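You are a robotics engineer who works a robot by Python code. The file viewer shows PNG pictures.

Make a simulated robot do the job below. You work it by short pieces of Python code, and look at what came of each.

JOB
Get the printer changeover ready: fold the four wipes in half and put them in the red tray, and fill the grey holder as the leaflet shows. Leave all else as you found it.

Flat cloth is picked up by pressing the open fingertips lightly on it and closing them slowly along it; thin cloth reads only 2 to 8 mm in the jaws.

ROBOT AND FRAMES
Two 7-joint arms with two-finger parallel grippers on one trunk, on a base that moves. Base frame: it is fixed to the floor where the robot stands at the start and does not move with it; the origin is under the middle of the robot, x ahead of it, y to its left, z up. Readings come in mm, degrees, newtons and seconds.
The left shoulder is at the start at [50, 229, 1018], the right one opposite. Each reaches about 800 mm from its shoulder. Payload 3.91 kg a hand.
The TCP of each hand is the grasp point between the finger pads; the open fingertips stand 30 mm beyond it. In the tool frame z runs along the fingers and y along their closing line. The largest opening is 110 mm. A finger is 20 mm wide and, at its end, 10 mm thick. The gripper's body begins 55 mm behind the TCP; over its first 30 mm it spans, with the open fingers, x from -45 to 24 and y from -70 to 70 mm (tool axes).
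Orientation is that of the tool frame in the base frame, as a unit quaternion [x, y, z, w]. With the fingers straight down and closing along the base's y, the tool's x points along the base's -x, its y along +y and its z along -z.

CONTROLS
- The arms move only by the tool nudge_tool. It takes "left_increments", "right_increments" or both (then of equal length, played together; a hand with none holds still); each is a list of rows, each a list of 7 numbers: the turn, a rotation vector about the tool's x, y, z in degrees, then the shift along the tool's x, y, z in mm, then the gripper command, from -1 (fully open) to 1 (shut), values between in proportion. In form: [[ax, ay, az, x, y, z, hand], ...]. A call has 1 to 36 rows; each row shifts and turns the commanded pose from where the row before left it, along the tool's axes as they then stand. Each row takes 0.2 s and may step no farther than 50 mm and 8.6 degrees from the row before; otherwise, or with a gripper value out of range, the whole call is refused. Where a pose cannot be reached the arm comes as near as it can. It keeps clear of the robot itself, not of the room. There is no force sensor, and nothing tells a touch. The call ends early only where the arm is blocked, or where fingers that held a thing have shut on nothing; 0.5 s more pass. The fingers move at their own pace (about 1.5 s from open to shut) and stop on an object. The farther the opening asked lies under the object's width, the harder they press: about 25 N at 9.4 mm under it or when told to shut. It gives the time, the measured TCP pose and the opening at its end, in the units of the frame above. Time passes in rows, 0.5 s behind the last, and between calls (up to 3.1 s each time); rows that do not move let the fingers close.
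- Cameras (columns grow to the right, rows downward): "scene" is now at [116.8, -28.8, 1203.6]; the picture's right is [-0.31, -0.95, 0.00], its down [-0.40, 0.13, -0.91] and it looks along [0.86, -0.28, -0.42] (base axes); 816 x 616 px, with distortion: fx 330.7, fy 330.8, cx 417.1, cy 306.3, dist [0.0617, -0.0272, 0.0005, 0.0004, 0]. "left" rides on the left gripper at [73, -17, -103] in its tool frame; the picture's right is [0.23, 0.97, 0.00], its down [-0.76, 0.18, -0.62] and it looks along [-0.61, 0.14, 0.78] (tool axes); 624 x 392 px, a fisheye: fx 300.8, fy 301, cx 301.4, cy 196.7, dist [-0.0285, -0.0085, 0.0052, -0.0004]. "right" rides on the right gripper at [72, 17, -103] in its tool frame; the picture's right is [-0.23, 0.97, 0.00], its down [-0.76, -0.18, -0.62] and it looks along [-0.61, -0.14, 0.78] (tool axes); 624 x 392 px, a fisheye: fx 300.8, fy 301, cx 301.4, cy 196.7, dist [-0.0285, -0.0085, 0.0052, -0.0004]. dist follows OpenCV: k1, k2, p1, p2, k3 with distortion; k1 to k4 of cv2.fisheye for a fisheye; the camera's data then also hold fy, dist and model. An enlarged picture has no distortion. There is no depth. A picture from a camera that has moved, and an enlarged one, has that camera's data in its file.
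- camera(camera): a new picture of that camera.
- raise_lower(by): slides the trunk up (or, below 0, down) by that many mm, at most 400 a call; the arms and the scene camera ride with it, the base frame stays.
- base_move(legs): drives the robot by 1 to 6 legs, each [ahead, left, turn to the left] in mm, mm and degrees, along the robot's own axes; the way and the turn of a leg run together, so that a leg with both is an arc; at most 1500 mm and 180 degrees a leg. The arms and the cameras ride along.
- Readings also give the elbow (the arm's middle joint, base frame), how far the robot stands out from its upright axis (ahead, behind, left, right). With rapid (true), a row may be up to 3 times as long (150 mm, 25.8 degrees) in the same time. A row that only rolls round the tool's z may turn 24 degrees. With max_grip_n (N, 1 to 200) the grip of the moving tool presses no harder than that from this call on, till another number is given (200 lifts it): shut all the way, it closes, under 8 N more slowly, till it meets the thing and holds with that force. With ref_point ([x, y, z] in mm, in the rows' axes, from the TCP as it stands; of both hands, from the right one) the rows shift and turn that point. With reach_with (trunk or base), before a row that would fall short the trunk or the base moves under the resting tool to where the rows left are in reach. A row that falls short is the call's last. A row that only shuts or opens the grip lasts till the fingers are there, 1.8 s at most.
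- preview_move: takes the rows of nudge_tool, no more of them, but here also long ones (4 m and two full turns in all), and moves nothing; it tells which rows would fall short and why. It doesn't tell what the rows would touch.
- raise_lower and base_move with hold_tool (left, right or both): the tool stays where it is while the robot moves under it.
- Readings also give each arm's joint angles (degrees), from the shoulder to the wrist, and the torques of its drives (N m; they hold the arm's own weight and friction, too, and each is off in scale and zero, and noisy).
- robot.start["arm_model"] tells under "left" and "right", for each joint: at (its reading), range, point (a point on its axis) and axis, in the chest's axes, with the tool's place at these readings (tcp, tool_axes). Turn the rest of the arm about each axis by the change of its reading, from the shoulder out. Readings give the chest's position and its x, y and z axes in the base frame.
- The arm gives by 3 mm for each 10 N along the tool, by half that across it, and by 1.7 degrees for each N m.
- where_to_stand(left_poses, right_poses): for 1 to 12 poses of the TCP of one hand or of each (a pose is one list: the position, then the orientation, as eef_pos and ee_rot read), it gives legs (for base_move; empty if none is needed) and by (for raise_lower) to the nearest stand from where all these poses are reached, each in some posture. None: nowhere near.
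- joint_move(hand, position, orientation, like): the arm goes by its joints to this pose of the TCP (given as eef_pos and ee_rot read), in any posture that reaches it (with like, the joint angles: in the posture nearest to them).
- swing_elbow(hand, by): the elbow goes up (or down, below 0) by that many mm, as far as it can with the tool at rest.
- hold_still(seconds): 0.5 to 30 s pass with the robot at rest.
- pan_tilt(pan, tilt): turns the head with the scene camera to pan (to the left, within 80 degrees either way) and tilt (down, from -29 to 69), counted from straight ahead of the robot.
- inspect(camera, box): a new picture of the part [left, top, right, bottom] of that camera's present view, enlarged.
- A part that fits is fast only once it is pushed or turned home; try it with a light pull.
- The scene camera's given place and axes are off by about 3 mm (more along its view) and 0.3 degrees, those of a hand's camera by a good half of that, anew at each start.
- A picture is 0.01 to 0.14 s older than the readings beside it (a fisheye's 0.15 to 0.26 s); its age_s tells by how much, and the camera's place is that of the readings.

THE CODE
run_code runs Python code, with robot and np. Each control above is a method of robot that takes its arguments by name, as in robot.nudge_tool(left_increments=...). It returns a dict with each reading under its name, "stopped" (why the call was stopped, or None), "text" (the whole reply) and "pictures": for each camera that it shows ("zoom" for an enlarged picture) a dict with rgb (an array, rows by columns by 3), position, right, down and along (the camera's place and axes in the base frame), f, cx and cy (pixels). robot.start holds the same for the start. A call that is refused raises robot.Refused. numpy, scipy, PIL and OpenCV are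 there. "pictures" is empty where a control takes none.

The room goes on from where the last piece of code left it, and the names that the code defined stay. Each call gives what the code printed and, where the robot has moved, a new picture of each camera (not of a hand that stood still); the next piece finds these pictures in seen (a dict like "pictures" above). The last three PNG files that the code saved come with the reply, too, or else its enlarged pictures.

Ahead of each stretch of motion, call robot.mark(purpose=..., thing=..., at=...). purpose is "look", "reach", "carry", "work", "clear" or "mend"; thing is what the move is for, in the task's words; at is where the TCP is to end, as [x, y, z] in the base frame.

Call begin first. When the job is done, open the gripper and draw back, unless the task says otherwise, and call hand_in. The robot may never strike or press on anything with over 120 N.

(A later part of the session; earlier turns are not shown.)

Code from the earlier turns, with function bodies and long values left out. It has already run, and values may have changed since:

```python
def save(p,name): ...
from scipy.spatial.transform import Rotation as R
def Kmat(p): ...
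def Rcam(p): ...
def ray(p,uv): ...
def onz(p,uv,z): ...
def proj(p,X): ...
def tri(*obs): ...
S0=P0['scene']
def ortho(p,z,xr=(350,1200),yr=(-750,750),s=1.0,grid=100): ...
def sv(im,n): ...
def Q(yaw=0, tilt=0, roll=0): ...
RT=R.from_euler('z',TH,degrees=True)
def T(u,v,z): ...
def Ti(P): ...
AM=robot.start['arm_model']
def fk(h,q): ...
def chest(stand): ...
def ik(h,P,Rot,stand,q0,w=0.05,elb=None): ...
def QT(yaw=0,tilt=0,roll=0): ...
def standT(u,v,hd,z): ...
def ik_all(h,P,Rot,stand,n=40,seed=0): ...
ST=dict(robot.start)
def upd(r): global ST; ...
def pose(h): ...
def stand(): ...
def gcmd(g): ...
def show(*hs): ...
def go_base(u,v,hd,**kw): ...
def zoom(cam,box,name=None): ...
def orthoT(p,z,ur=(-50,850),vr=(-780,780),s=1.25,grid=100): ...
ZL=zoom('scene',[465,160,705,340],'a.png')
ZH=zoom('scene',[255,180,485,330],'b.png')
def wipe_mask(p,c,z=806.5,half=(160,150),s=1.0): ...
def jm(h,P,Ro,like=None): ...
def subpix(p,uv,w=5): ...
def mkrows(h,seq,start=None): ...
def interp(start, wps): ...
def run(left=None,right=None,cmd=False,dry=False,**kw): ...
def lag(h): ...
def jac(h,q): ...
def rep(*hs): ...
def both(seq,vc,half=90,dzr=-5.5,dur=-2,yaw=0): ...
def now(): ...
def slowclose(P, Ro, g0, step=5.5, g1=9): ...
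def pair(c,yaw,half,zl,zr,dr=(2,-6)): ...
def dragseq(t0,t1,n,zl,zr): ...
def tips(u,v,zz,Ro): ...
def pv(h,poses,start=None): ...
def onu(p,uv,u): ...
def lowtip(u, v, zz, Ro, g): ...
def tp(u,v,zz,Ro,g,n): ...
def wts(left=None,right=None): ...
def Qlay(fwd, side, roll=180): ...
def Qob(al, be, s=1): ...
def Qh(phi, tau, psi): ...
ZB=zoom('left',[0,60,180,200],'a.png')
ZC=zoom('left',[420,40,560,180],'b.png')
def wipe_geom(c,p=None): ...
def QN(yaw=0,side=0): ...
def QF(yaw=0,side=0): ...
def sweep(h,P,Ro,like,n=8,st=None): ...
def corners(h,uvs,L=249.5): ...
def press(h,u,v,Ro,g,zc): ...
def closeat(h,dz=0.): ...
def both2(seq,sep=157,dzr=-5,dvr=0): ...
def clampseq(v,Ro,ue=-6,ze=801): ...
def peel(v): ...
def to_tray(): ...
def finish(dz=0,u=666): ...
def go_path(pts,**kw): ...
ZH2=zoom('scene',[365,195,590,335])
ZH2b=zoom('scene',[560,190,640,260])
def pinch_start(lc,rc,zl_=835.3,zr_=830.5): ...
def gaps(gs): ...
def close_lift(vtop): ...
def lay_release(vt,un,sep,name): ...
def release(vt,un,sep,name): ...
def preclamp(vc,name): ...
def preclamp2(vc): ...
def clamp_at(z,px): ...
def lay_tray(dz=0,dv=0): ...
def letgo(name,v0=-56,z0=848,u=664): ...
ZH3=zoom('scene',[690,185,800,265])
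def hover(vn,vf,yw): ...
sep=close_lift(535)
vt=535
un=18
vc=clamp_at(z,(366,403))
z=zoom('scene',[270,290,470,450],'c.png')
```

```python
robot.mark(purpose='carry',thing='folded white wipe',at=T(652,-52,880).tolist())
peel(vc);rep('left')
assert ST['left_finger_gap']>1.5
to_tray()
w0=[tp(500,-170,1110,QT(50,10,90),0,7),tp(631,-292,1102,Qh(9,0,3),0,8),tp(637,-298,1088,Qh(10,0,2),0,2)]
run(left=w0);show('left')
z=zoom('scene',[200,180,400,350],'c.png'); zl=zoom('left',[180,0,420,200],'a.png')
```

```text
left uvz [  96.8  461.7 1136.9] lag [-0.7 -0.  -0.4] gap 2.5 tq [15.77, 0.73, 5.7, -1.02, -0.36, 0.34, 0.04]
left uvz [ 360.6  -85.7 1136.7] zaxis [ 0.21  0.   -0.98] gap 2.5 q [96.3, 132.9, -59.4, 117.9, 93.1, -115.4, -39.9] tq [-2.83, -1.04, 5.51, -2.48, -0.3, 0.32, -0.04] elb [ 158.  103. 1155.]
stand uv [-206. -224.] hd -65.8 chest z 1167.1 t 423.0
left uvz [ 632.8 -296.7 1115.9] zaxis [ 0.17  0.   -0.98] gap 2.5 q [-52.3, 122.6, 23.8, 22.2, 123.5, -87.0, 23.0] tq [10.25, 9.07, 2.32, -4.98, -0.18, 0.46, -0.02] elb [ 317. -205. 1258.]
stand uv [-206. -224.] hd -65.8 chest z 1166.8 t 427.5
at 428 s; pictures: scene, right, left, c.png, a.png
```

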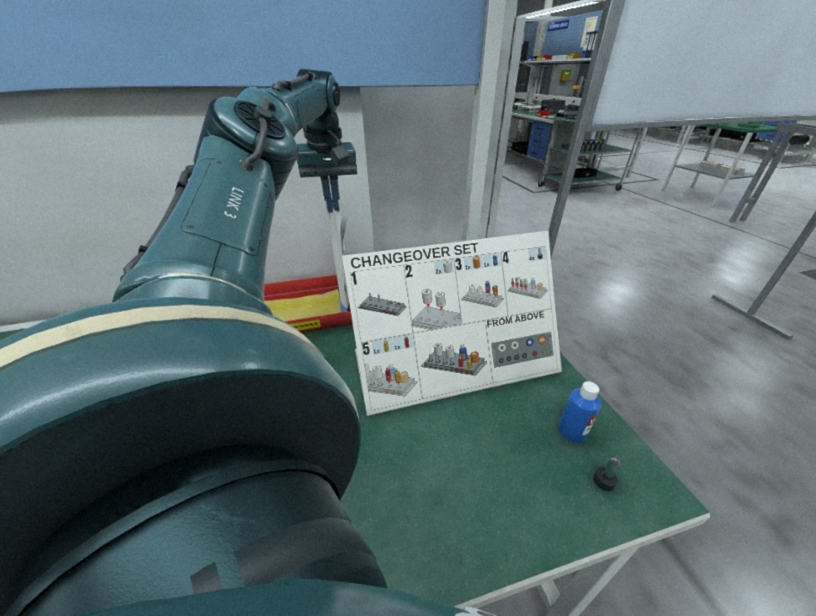

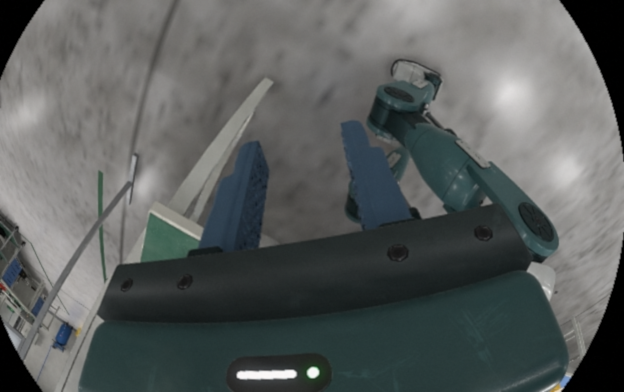

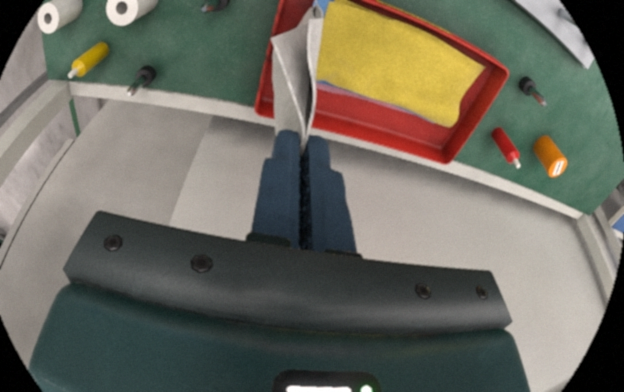

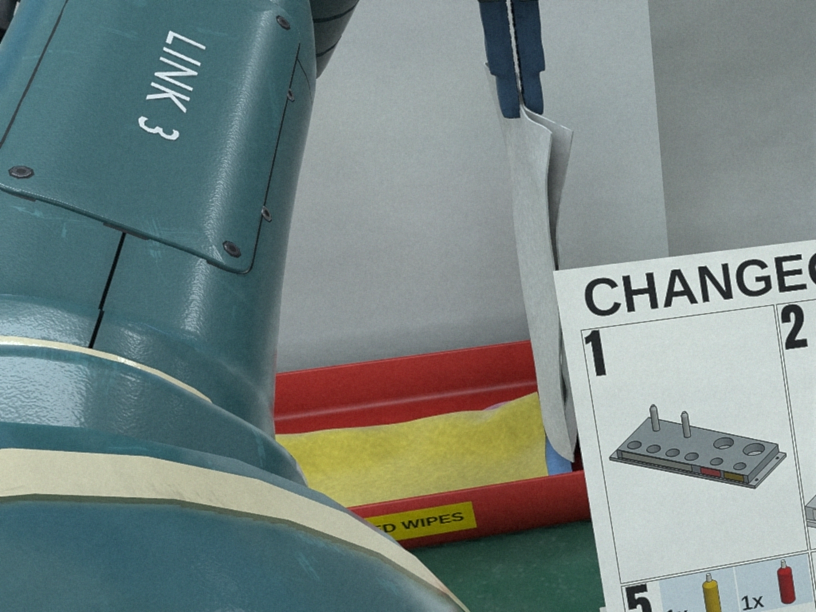

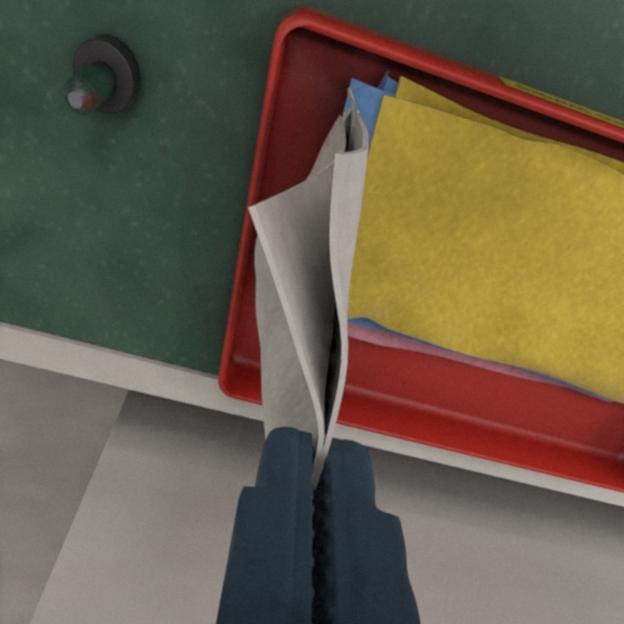

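```python
dz=3;dv=-5
w=[tp(640,-291+dv,1067+dz,Qh(10,0,2),0,2),tp(643,-256+dv,1036+dz,Qh(11,0,1),0,3),tp(647,-224+dv,1000+dz,Qh(13,0,-1),0,3),tp(655,-174+dv,946+dz,Qh(15,5,-6),0,4),tp(663,-122+dv,897+dz,Qob(-21,88),0,4),tp(666,-78,860,Qob(-25,87),0,4),tp(665,-62,852,Qob(-25,90),0,2)]
run(left=w,cmd=True);rep('left')
zl=zoom('left',[40,0,460,260],'a.png');z=zoom('scene',[210,230,370,350],'c.png')
```

```text
left uvz [653.4 -55.8 879. ] lag [-0.1  0.8 -0.2] gap 2.5 tq [1.22, 17.36, 3.96, 1.42, 0.0, 0.48, -0.06]
at 434 s; pictures: scene, left, a.png, c.png
```

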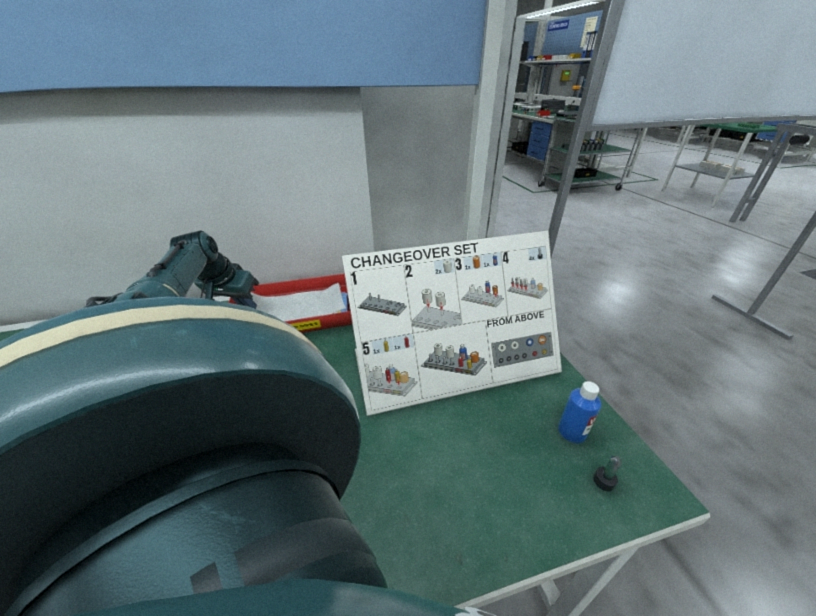

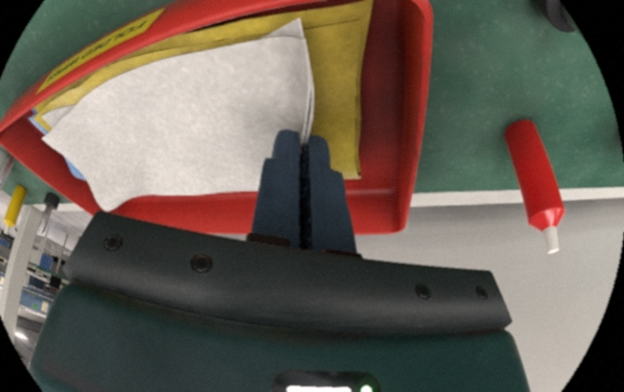

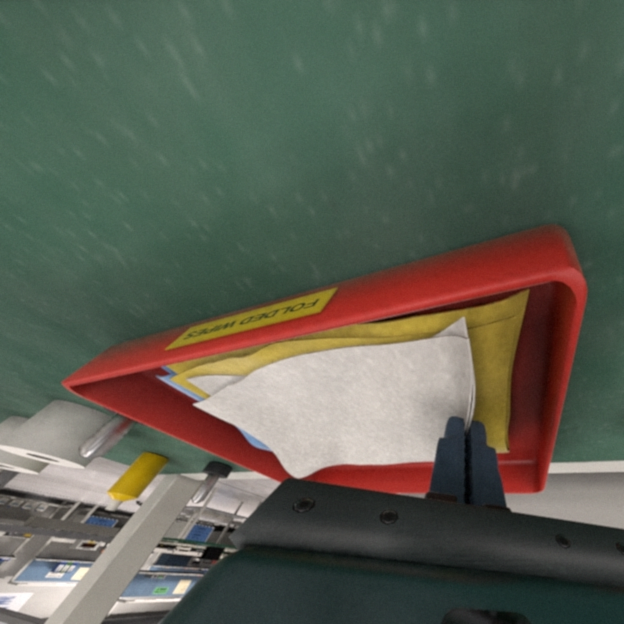

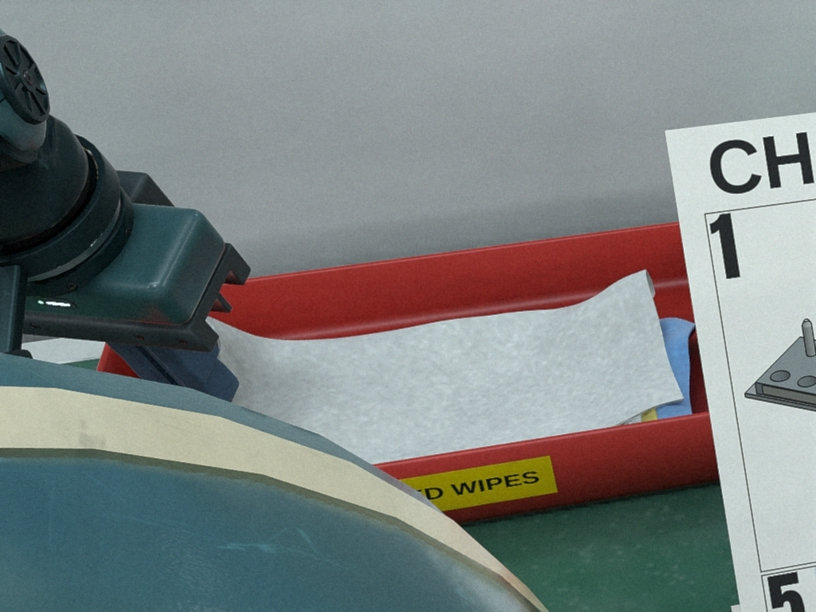

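```python
zl,z=letgo('folded white wipe',-62,852,665)
```

```text
left uvz [ 596.8 -129.2 1039.5] zaxis [ 0.11  0.01 -0.99] gap 99.7 q [-38.2, 82.7, 64.8, 54.8, 66.9, -102.0, 21.0] tq [3.56, 13.22, 4.72, 0.33, -0.11, 0.35, -0.05] elb [ 301.  -43. 1144.]
stand uv [-206. -224.] hd -65.8 chest z 1166.7 t 437.8
at 438 s; pictures: scene, left, a.png, b.png, c.png
```

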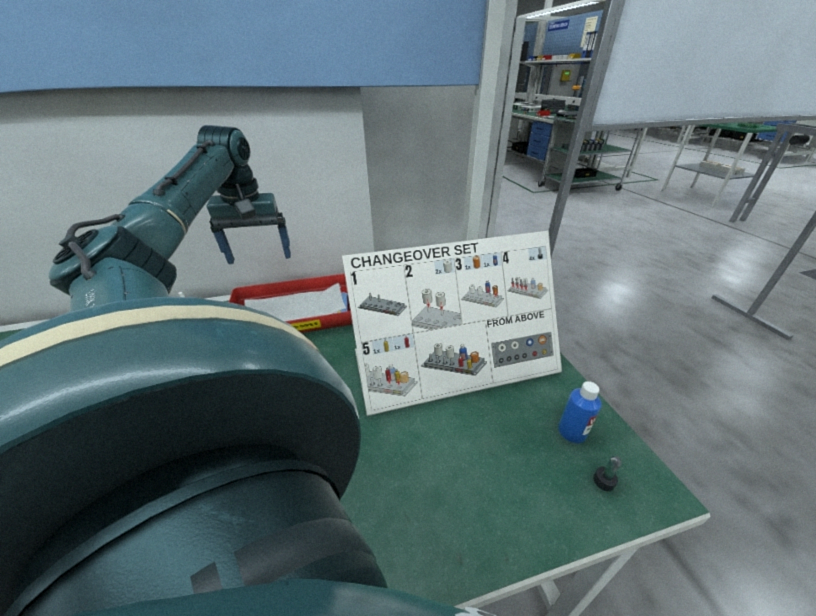

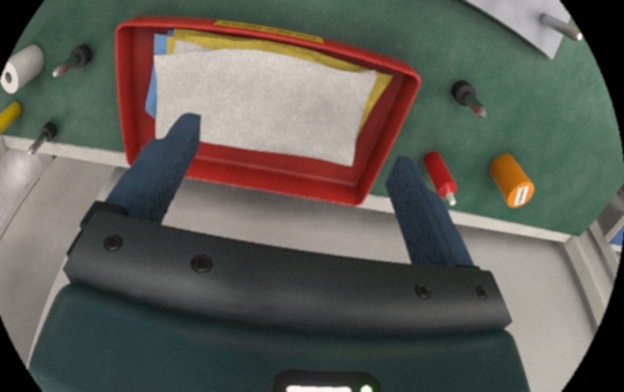

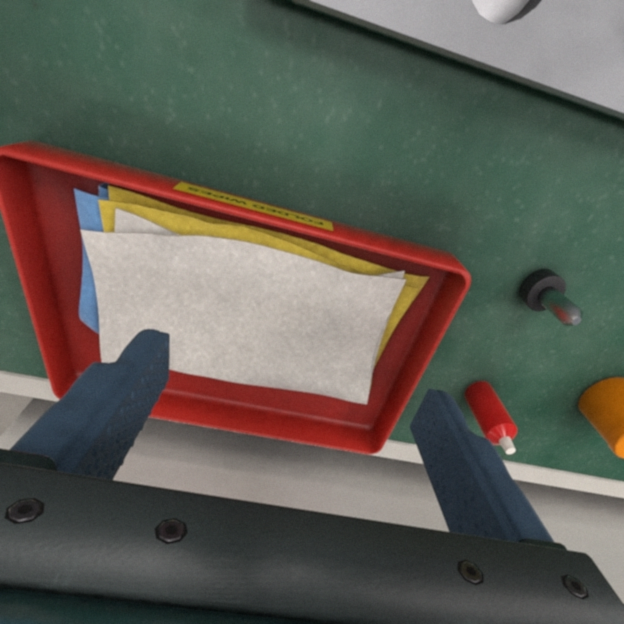

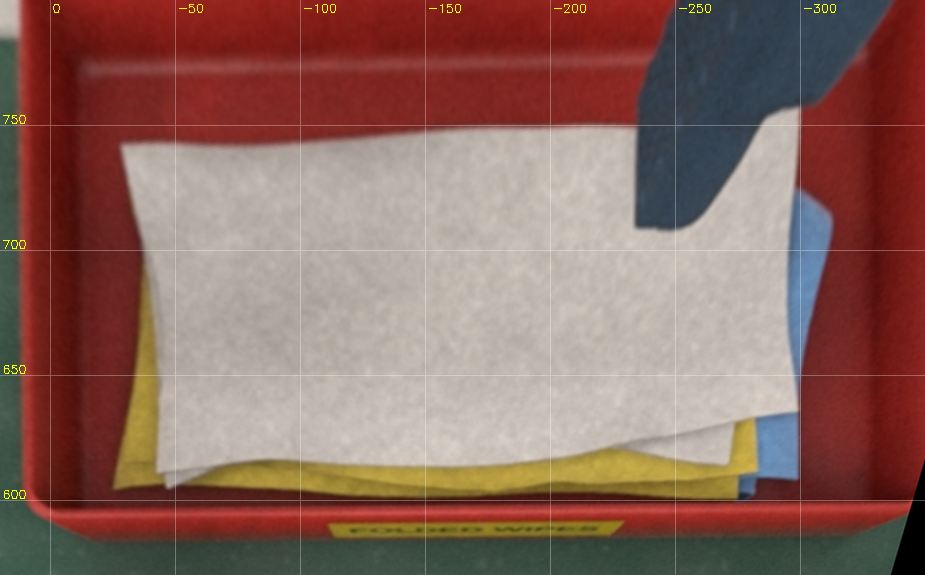

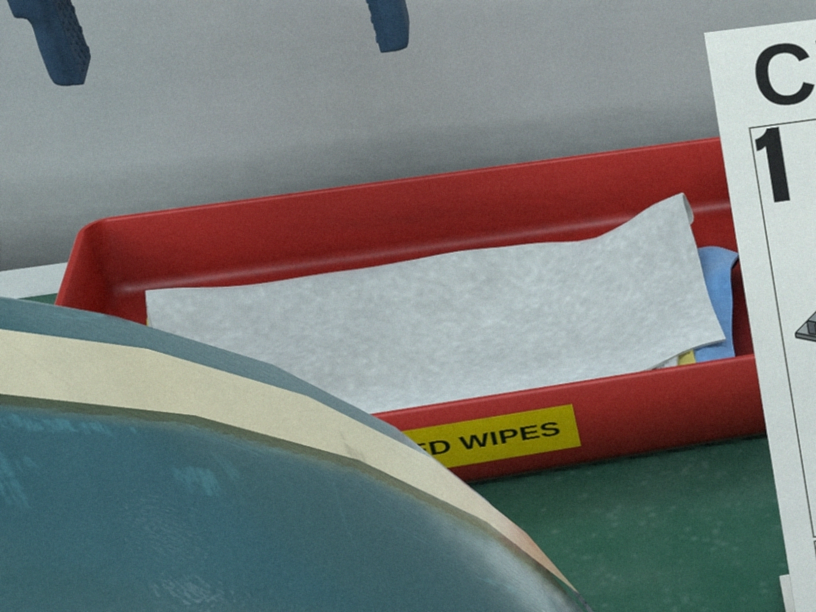

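```python
X,e=tri((zl,(81,230)),(z,(725,343)));print('top corner',Ti(X).round(0),e)
X,e=tri((zl,(368,404)),(z,(146,290)));print('fold left end',Ti(X).round(0),e)
print('fold right end',onu(z,[(683,193),(590,240),(400,262)],738).round(0))
print(Ti(onz(zl,[(116,209)],820)))
```

```text
top corner [ 630. -289.  829.] [4.8, 4.8]
fold left end [731. -31. 834.] [0.8, 0.8]
fold right end [[ 738. -278.  843.]
 [ 738. -230.  824.]
 [ 738. -141.  826.]]
[ 614.9  -270.55  820.  ]
at 438 s; pictures: none, as the robot has not moved
```

```python
PH=dict(seen)
H1=dict(p1=(110,436),p2=(190,436),p3=(270,435),p4=(349,435),glue=(455,434),flux=(554,433),bottle=(427,366),jar=(548,366),pin1top=(140,287),pin2top=(270,287),pin1base=(161,366),pin2base=(284,366),cFL=(50,464),cFR=(618,463),cBL=(114,336),cBR=(610,333))
H2=dict(p1=(160,445),p2=(245,444),p3=(330,442),p4=(414,441),glue=(525,439),flux=(630,436),bottle=(461,363),jar=(588,361),pin1top=(181,285),pin2top=(316,283),pin1base=(181,369),pin2base=(311,367),cFL=(110,474),cFR=(710,467),cBL=(114,335),cBR=(638,325))
for k in H1:
    X,e=tri((ZH,H1[k]),(ZH2,H2[k])); print(k,Ti(X).round(1),e)
def width(p,a,b,X):
    v=ray(p,[a,b]); d=np.linalg.norm(X-p['position']); return d*np.arccos(v[0]@v[1])
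print('hole post',width(ZH2,(134,445),(187,445),T(370,148,833)),'glue',width(ZH2,(500,439),(551,439),T(370,-75,833)),'bottle',width(ZH2,(424,363),(498,363),T(450,-50,833)),'jar',width(ZH2,(548,361),(629,361),T(450,-135,833)),'pin',width(ZH2,(168,340),(194,340),T(450,135,850)))
for nm,obs in dict(
  jar_top=[(ZH,(109,158)),(ZH2,(54,143)),(ZC,(307,461))],
  red_top=[(ZH,(275,120)),(ZH2,(225,102)),(ZC,(130,508))],
  postA_top=[(ZH,(268,214)),(ZH2,(247,203)),(ZC,(186,331))],
  postC_top=[(ZH2b,(485,306)),(ZH3,(274,280)),(ZB,(426,513))],
  postD_top=[(ZH2b,(601,120)),(ZH3,(285,119)),(ZB,(386,599))],
  rollA_top=[(ZH3,(552,286)),(ZB,(319,513))],
  yel_top=[(ZH3,(615,97)),(ZB,(283,592))]).items():
    X,e=tri(*obs); print(nm,Ti(X).round(1),e)
print('rollB',Ti(onz(ZB,(179,517),865)))
S=seen['scene']
print('whiteboard foot',Ti(onz(S,[(714,297),(788,335)],20)).round(0),'S0',Ti(onz(S0,[(643,305),(708,326)],20)).round(0))
```

```text
p1 [367.8 147.6 833.4] [0.4, 0.4]
p2 [367.7  95.5 833.1] [0.3, 0.3]
p3 [367.8  43.3 833.4] [0.2, 0.2]
p4 [367.2  -8.4 833.5] [0.1, 0.1]
glue [368.4 -77.4 832.7] [0.2, 0.2]
flux [ 367.8 -142.3  833.8] [0.0, 0.0]
bottle [444.6 -52.7 832.7] [0.5, 0.5]
jar [ 444.8 -137.7  832.2] [0.6, 0.6]
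pin1top [444.6 132.6 898.2] [0.5, 0.5]
pin2top [448.8  47.5 895.2] [0.5, 0.5]
pin1base [442.4 132.9 834.5] [0.0, 0.0]
pin2base [442.8  47.2 833.8] [0.0, 0.0]
cFL [340.5 177.7 834.2] [1.3, 1.3]
cFR [ 340.7 -183.3  831.3] [0.1, 0.1]
cBL [483.2 177.7 832.3] [0.5, 0.5]
cBR [ 482.3 -182.3  833.8] [0.4, 0.4]
hole post 32.487424559938525 glue 30.319099359904172 bottle 48.05829880980064 jar 51.31483429550874 pin 16.975439986315546
jar_top [677.1 224.9 873.7] [0.7, 2.1, 2.7]
red_top [707.6  91.  892.1] [0.5, 1.0, 1.5]
postA_top [594.6  79.4 866.7] [1.8, 2.0, 3.8]
postC_top [ 643.3 -415.9  866.8] [2.8, 0.9, 2.0]
postD_top [ 782.  -522.8  863.9] [2.9, 1.2, 2.0]
rollA_top [ 655.6 -544.   854.8] [1.9, 1.9]
yel_top [ 755.  -629.5  883.3] [1.1, 1.1]
rollB [ 660.8  -685.25  865.  ]
whiteboard foot [[ 1246. -2809.    20.]
 [  811. -2835.    20.]] S0 [[ 1227. -2769.    20.]
 [  795. -2837.    20.]]
at 438 s; pictures: none, as the robot has not moved
```

```python
HOLE=dict(p1=(367.7,147.6),p2=(367.7,95.5),p3=(367.7,43.4),p4=(367.7,-8.5),glue=(368,-77.4),flux=(368,-142.3),bottle=(444.5,-52.7),jar=(444.5,-137.7),pin1=(444.3,132.7),pin2=(444.3,47.4))
def rel(a,l,zz,st=None):
    x,y,hd,_=st or stand(); return np.array([x,y,0])+R.from_euler('z',hd,degrees=True).apply([a,l,zz])
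def relQ(yaw=0,tilt=0,roll=0,st=None): return Q((st or stand())[2]+yaw,tilt,roll)
robot.mark(purpose='reach',thing='white rolls',at=T(655,-544,850).tolist())
go_path([(-520,-620,-25)]); show()
jm('left',rel(380,170,1020),relQ(-10,30),[40,25,-50,125,20,-80,70]); show('left')
run(right=[(rel(380,-170,1020),relQ(10,30),76,14)],dry=True)
```

```text
left uvz [  23.8  -26.6 1040.2] zaxis [ 0.08  0.07 -0.99] gap 99.7 q [-38.2, 82.7, 64.9, 54.7, 66.9, -101.9, 20.8] tq [3.59, 14.1, 4.74, 0.04, -0.07, 0.25, 0.01] elb [-257. -154. 1145.]
right uvz [ -401.8 -1043.7  1000. ] zaxis [ 0.17 -0.02 -0.98] gap 40.1 q [61.3, 98.3, -57.7, 142.2, 91.1, -80.1, -64.1] tq [4.26, 3.94, 4.43, -0.01, -0.07, 0.11, 0.02] elb [ -724. -1125.  1190.]
stand uv [-526. -622.] hd -25.0 chest z 1166.5 t 442.9
left uvz [-110.1 -629.1 1020. ] zaxis [ 0.41 -0.29 -0.86] gap 99.7 q [74.9, 56.3, -69.2, 141.8, 62.2, -92.2, 70.5] tq [8.94, 1.86, 5.34, -1.68, -0.43, 0.36, 0.01] elb [-112. -291. 1124.]
stand uv [-526. -623.] hd -25.0 chest z 1166.0 t 447.3
every row is in reach
at 447 s; pictures: scene, right, left
```

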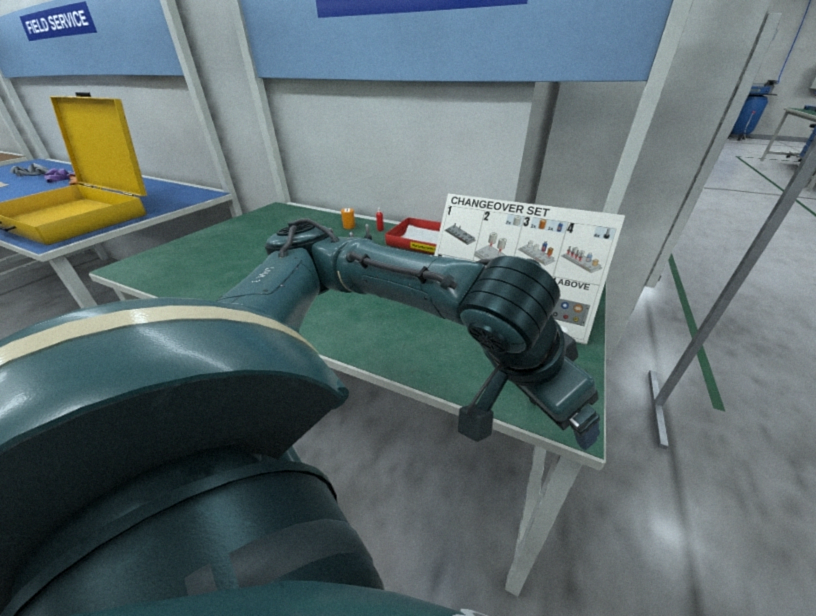

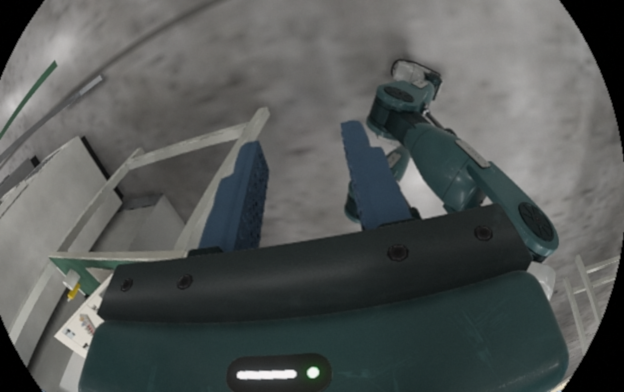

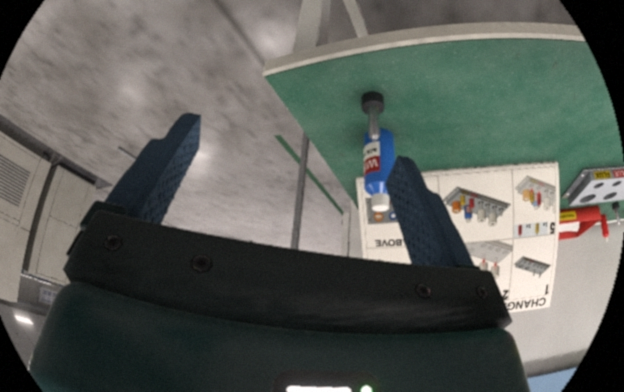

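```python
import inspect as _i
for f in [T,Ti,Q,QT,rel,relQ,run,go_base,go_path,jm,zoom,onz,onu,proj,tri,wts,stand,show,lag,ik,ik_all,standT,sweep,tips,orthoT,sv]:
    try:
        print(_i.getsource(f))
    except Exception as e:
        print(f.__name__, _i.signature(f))
r=robot.camera(camera='scene')
S0=r['pictures']['scene']
sv(S0['rgb'],'a.png')
show()
```

```text
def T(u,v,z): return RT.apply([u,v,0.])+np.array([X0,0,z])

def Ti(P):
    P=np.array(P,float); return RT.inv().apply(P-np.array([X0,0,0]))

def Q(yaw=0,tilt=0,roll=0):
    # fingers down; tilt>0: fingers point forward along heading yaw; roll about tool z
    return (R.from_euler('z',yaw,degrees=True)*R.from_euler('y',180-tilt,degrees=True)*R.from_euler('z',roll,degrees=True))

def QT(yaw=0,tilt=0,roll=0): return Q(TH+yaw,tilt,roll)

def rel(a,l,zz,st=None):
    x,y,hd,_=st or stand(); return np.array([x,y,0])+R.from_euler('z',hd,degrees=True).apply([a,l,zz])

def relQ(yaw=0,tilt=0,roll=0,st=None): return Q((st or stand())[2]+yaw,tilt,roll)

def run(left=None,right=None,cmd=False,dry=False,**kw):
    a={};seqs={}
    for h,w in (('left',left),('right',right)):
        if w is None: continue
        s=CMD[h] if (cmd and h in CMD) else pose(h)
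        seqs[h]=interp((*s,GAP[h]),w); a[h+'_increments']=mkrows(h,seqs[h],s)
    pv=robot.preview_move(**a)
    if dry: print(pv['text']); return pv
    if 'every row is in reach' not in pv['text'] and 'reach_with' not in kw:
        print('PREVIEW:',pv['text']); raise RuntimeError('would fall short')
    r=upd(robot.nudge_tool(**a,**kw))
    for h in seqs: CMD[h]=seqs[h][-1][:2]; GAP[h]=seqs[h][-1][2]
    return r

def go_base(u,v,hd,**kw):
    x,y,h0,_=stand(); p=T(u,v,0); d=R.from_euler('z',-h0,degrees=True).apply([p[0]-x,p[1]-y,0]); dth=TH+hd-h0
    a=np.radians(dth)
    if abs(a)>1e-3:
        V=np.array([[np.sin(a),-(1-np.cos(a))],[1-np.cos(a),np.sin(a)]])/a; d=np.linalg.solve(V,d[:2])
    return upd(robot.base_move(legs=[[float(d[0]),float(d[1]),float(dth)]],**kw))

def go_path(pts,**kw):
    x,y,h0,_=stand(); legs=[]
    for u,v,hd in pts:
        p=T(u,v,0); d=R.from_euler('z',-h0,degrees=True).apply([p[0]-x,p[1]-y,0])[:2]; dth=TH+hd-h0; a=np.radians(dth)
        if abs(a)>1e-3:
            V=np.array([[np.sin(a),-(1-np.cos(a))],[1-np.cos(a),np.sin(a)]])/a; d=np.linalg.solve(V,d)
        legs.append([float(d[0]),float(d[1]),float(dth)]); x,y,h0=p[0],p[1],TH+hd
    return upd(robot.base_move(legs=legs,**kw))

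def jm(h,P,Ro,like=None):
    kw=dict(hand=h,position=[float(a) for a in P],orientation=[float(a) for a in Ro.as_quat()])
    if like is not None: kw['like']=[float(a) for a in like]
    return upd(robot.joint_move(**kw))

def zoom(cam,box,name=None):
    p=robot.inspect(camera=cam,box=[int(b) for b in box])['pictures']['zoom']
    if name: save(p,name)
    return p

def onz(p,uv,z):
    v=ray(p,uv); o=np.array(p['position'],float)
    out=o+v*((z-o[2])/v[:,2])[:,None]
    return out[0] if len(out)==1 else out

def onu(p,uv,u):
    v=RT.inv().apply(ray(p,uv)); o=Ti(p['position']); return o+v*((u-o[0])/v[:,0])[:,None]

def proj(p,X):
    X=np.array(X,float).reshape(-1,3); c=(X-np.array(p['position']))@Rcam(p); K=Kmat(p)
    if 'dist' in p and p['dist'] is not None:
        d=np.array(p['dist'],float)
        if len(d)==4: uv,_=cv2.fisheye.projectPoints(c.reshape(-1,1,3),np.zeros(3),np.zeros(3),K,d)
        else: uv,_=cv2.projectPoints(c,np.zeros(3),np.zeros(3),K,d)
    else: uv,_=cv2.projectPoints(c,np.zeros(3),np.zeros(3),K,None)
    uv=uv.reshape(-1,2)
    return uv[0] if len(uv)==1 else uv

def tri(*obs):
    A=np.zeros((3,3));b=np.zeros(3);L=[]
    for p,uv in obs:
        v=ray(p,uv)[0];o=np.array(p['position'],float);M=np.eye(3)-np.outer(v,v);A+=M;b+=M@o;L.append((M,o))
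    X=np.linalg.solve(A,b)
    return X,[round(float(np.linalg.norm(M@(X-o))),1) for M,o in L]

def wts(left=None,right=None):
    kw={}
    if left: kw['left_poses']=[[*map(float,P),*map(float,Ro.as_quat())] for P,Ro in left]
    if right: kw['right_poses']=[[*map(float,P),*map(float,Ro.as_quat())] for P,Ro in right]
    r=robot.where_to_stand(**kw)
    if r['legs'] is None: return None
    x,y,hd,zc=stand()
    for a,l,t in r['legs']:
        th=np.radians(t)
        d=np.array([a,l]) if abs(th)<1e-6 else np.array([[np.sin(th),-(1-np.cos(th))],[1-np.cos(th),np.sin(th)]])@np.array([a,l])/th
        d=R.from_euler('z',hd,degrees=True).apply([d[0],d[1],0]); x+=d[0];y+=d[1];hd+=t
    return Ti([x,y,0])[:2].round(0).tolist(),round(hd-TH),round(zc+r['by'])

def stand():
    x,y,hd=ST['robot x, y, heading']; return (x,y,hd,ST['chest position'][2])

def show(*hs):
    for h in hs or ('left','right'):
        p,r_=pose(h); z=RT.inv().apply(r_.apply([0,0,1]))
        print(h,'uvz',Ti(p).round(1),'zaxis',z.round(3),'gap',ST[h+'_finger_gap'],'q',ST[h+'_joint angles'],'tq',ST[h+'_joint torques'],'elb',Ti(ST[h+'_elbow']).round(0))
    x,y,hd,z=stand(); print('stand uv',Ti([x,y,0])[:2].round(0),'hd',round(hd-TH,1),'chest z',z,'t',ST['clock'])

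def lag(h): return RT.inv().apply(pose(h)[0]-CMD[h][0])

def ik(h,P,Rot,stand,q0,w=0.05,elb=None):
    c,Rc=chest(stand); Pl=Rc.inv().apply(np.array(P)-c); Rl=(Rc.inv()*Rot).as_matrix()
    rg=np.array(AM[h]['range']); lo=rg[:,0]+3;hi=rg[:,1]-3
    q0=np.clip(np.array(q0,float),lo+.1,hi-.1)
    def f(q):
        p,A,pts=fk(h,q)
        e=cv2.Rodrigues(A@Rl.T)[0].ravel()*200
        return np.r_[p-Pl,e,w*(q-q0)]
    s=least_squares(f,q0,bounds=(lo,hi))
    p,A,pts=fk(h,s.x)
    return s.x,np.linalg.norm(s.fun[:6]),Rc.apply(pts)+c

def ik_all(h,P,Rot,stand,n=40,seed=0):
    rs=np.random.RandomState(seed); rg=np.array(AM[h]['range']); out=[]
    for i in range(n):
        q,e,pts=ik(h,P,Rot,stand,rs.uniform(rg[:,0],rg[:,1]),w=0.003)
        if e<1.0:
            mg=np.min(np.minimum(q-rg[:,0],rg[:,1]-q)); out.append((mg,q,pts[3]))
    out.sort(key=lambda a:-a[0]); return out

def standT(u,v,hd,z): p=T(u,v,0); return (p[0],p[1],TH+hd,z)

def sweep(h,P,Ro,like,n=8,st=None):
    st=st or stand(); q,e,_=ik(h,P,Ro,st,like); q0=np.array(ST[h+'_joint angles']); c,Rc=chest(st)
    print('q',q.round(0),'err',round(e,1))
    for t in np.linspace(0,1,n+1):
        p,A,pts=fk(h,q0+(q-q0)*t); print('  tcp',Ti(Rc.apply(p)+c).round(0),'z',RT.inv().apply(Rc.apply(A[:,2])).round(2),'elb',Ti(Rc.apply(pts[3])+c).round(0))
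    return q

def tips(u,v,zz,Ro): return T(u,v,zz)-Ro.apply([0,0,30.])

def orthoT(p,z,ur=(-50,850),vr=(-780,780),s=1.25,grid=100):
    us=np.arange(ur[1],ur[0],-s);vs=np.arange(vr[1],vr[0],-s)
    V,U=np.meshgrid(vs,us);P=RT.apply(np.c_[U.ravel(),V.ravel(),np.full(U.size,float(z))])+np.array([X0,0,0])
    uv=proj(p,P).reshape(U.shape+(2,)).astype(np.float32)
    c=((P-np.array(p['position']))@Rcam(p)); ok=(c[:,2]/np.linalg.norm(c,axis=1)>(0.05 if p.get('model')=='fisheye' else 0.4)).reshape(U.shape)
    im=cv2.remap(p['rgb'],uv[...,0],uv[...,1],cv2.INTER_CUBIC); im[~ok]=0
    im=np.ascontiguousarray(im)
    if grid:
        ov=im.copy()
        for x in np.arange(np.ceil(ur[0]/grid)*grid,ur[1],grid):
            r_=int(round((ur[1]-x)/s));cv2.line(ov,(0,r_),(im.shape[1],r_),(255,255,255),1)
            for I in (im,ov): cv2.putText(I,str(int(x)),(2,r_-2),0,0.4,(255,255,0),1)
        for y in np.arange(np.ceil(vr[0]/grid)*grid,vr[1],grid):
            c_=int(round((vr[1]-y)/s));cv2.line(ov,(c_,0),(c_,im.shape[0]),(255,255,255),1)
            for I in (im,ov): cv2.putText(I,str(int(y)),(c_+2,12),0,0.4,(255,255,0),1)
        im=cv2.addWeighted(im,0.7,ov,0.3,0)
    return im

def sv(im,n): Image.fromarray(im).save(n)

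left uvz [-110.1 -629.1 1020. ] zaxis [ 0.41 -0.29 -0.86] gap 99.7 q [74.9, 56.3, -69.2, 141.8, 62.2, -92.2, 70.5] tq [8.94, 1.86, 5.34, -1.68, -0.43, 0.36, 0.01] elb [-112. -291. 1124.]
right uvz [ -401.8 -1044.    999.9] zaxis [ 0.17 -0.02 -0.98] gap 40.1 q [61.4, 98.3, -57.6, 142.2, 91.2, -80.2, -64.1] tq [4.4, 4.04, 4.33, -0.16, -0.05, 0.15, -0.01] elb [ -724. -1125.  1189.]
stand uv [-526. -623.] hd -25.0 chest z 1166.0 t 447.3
at 447 s; pictures: a.png
```

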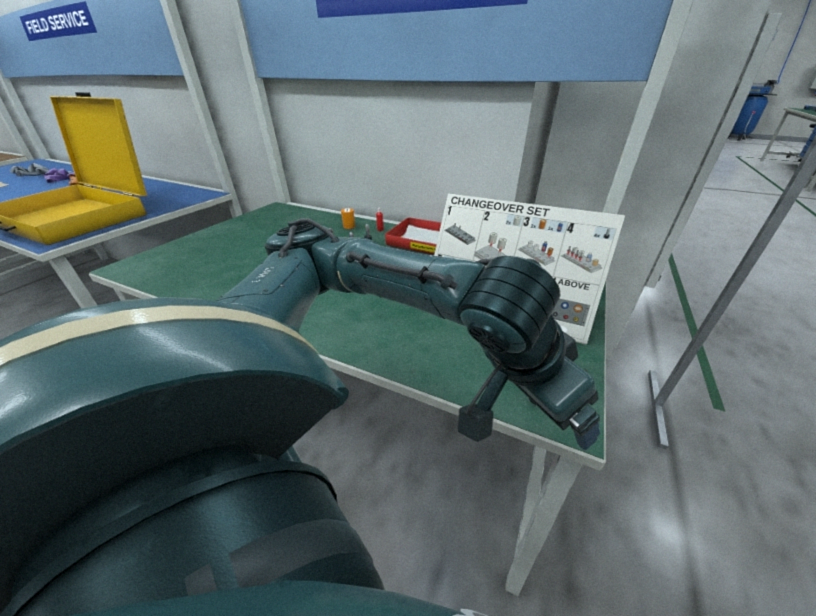

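```python
for px in [(652,372),(665,446),(660,403),(715,408),(670,255),(512,592),(640,290),(660,285)]:
    print(px,Ti(onz(S0,px,20)).round(0))
z=zoom('scene',(560,150,816,480),'a.png')
z2=zoom('scene',(430,180,640,350),'b.png')
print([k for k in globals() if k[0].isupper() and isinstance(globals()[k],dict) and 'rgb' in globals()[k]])
```

```text
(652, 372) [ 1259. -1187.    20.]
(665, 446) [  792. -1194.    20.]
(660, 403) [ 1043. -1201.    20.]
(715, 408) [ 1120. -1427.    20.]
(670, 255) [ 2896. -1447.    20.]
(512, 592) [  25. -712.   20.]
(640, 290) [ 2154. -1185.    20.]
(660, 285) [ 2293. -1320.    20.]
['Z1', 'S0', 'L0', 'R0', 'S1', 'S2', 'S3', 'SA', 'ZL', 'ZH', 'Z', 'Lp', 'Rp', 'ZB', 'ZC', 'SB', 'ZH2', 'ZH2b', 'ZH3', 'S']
at 447 s; pictures: a.png, b.png
```

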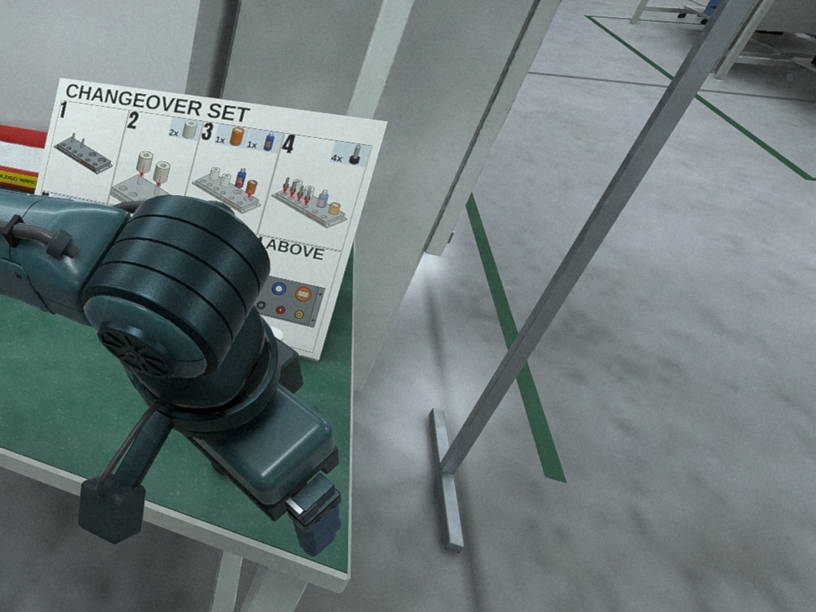

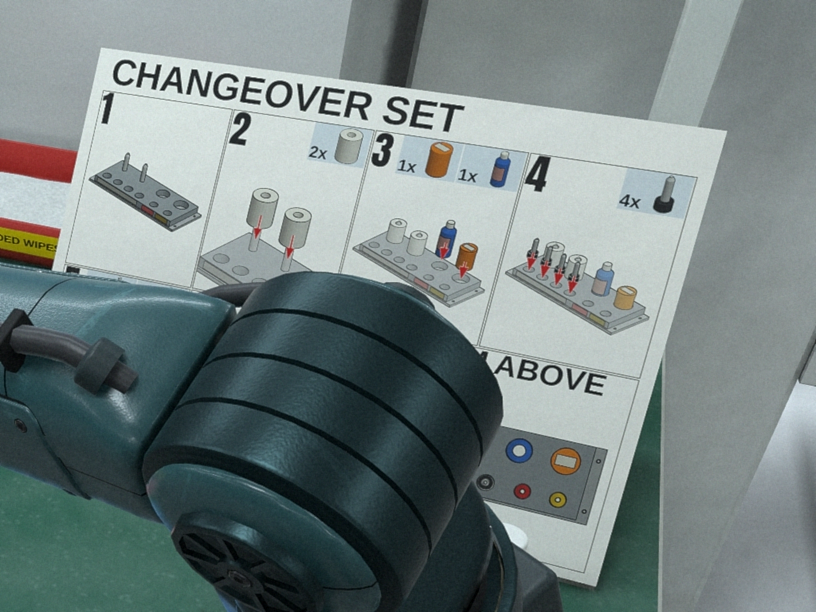

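```python
sv(ZL['rgb'],'a.png'); sv(ZB['rgb'],'b.png'); sv(ZC['rgb'],'c.png')
for n in ['ZL','ZB','ZC','ZH','ZH2','ZH2b','ZH3','SA','SB','S1','S2','S3','Z1']:
    p=globals()[n]; print(n,Ti(p['position']).round(0),RT.inv().apply(p['along']).round(2),p['f'])
print({k:v for k,v in ST.items() if 'stands' in k or 'robot' in k})
print(ST.keys())
```

```text
ZL [-231. -151. 1327.] [ 0.74 -0.   -0.67] 1135.6
ZB [ 471. -230. 1213.] [ 0.71  0.12 -0.7 ] 288.5
ZC [ 471. -230. 1213.] [ 0.71  0.12 -0.7 ] 598.3
ZH [-231. -151. 1327.] [ 0.74 -0.   -0.67] 1184.7
ZH2 [-189.  145. 1325.] [ 0.74 -0.02 -0.67] 1214.2
ZH2b [-189.  145. 1325.] [ 0.74 -0.02 -0.67] 2925.1
ZH3 [-184.  470. 1325.] [ 0.74 -0.03 -0.67] 2551.6
SA [-231. -151. 1327.] [ 0.74 -0.   -0.67] 330.7
SB [-198. -402. 1332.] [ 0.74 -0.   -0.67] 330.7
S1 [-333.   69. 1188.] [ 0.79  0.22 -0.57] 330.7
S2 [-377.  128. 1204.] [ 0.4   0.81 -0.42] 330.7
S3 [-362.   39. 1144.] [ 0.36 -0.04 -0.93] 330.7
Z1 [-333.   69. 1188.] [ 0.79  0.22 -0.57] 1029.0
{'robot x, y, heading': [-7.6, -675.4, -18.8], 'stands out': [410.0, 300.0, 540.0, 600.0]}
dict_keys(['stopped', 'text', 'clock', 'left_eef_pos', 'left_ee_rot', 'left_finger_gap', 'left_joint angles', 'left_joint torques', 'left_elbow', 'right_eef_pos', 'right_ee_rot', 'right_finger_gap', 'right_joint angles', 'right_joint torques', 'right_elbow', 'trunk travel left (down, up)', 'robot x, y, heading', 'stands out', 'chest position', 'chest axes', 'head pan, tilt', 'pictures'])
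at 447 s; pictures: a.png, b.png, c.png
```

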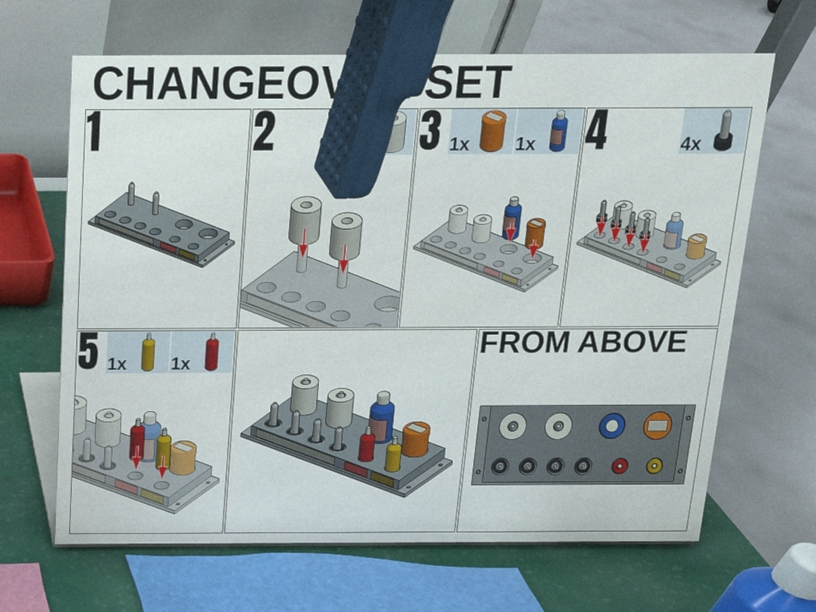

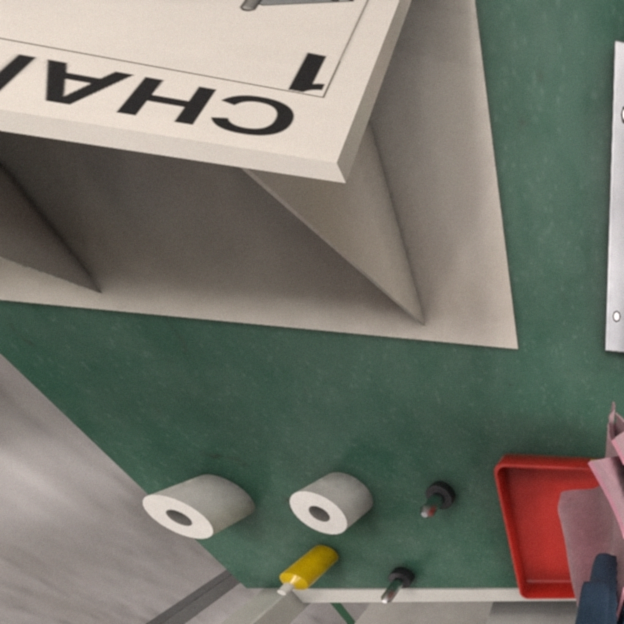

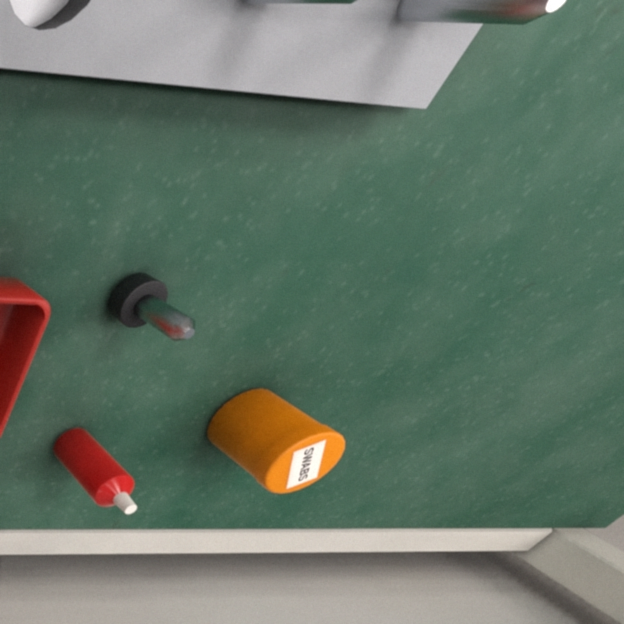

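```python
for h in ('left','right'):
    print(h,AM[h]['range'])
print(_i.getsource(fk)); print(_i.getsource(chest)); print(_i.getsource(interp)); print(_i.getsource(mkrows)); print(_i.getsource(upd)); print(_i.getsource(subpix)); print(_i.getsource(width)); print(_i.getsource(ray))
p,A,pts=fk('left',ST['left_joint angles']); print(pts.round(0),p.round(0))
print(ST['trunk travel left (down, up)'],ST['chest position'],ST['chest axes'])
print(ST['text'])
st=standT(-180,0,0,1166)
for roll in (0,180,90,-90):
  for tilt in (15,30,45,60):
    o=ik_all('left',T(444,132,900),QT(0,tilt,roll),st,n=12)
    print(roll,tilt,[(round(m),q.round(0).tolist()) for m,q,e in o[:2]])
```

```text
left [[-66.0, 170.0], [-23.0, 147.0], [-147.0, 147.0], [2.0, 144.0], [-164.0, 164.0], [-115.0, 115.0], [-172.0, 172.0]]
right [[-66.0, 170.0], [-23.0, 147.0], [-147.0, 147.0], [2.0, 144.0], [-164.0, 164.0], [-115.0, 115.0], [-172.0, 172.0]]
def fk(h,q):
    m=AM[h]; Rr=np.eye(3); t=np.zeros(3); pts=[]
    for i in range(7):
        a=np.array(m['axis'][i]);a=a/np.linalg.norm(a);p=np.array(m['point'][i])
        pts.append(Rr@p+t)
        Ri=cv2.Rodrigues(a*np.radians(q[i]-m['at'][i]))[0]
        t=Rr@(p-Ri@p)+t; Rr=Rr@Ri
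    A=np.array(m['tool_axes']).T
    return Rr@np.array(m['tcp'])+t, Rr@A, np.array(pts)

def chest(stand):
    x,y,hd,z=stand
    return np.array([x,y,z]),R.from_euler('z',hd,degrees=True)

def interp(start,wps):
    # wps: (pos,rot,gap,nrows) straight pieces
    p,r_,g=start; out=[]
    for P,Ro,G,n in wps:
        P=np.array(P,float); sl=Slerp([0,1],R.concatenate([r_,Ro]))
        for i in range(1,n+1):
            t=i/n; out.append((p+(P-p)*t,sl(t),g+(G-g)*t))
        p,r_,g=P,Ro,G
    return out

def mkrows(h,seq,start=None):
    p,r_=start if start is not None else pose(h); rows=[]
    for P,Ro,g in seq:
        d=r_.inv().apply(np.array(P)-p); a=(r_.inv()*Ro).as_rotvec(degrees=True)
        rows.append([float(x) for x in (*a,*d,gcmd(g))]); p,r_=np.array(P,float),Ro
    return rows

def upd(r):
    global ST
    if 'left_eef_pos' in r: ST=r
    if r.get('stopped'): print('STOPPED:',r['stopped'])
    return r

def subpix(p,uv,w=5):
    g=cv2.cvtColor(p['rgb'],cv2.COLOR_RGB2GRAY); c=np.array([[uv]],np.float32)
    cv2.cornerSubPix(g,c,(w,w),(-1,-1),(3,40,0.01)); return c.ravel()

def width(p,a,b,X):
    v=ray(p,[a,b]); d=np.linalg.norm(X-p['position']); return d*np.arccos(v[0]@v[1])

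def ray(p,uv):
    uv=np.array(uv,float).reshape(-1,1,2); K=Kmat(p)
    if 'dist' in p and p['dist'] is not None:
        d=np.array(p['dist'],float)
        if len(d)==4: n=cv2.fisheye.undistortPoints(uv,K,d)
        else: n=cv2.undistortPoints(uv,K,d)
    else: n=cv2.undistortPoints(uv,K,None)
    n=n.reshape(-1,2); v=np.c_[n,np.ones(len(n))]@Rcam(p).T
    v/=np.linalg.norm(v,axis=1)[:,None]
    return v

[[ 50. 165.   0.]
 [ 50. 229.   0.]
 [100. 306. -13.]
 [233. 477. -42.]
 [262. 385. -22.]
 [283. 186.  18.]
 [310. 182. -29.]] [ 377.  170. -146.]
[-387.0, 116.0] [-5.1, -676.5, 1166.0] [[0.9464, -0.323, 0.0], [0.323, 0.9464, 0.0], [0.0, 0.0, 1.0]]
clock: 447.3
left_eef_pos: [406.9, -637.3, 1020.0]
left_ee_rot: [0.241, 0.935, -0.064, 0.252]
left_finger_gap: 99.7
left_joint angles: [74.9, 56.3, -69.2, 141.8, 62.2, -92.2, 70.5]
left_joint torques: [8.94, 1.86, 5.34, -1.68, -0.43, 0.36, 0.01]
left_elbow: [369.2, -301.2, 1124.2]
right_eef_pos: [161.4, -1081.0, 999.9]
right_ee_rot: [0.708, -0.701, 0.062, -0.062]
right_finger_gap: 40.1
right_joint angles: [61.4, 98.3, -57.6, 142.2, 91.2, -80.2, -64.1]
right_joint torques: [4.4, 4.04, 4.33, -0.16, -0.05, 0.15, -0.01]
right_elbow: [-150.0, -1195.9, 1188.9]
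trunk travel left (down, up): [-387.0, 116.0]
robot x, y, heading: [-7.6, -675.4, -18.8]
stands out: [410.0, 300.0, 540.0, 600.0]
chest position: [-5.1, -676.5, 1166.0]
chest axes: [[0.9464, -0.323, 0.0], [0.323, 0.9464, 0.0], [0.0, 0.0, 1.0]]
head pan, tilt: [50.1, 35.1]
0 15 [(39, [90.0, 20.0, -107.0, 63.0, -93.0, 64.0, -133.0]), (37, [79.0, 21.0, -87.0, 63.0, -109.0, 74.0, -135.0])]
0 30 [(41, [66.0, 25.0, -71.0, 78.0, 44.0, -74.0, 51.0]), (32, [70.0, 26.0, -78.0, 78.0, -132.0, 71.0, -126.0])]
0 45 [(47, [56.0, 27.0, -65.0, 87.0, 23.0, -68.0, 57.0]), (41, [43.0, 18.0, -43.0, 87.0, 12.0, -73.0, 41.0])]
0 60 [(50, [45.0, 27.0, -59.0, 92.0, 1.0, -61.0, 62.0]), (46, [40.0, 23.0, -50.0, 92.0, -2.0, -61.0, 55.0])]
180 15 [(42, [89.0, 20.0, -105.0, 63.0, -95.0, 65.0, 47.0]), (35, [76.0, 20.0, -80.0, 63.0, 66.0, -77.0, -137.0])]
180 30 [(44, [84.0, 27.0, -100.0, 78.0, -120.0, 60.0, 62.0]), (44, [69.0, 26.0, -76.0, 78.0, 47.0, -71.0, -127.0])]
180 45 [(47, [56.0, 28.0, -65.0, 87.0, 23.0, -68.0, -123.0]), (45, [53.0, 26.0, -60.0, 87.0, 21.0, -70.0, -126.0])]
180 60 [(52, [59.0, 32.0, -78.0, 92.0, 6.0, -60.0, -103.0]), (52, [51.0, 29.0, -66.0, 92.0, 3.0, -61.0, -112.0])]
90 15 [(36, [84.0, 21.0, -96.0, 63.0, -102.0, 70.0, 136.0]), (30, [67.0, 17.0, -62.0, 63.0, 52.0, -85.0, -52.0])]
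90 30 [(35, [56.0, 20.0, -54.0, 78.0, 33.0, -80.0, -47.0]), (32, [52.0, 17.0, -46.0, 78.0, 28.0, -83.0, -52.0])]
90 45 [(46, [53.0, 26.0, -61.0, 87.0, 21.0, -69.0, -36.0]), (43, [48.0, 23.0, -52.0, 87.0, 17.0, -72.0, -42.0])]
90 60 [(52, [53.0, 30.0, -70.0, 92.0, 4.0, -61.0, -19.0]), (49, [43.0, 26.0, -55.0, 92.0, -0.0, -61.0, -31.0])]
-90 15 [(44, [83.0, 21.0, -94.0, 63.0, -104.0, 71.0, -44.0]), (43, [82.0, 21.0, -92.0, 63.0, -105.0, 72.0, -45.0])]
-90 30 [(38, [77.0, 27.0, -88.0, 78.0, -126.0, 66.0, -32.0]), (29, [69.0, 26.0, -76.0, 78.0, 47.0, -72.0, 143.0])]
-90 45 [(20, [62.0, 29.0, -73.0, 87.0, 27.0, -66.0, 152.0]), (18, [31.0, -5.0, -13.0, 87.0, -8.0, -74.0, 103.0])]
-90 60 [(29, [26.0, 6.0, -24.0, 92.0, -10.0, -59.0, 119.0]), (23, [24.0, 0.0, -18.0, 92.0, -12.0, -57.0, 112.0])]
at 447 s; pictures: none, as the robot has not moved
```

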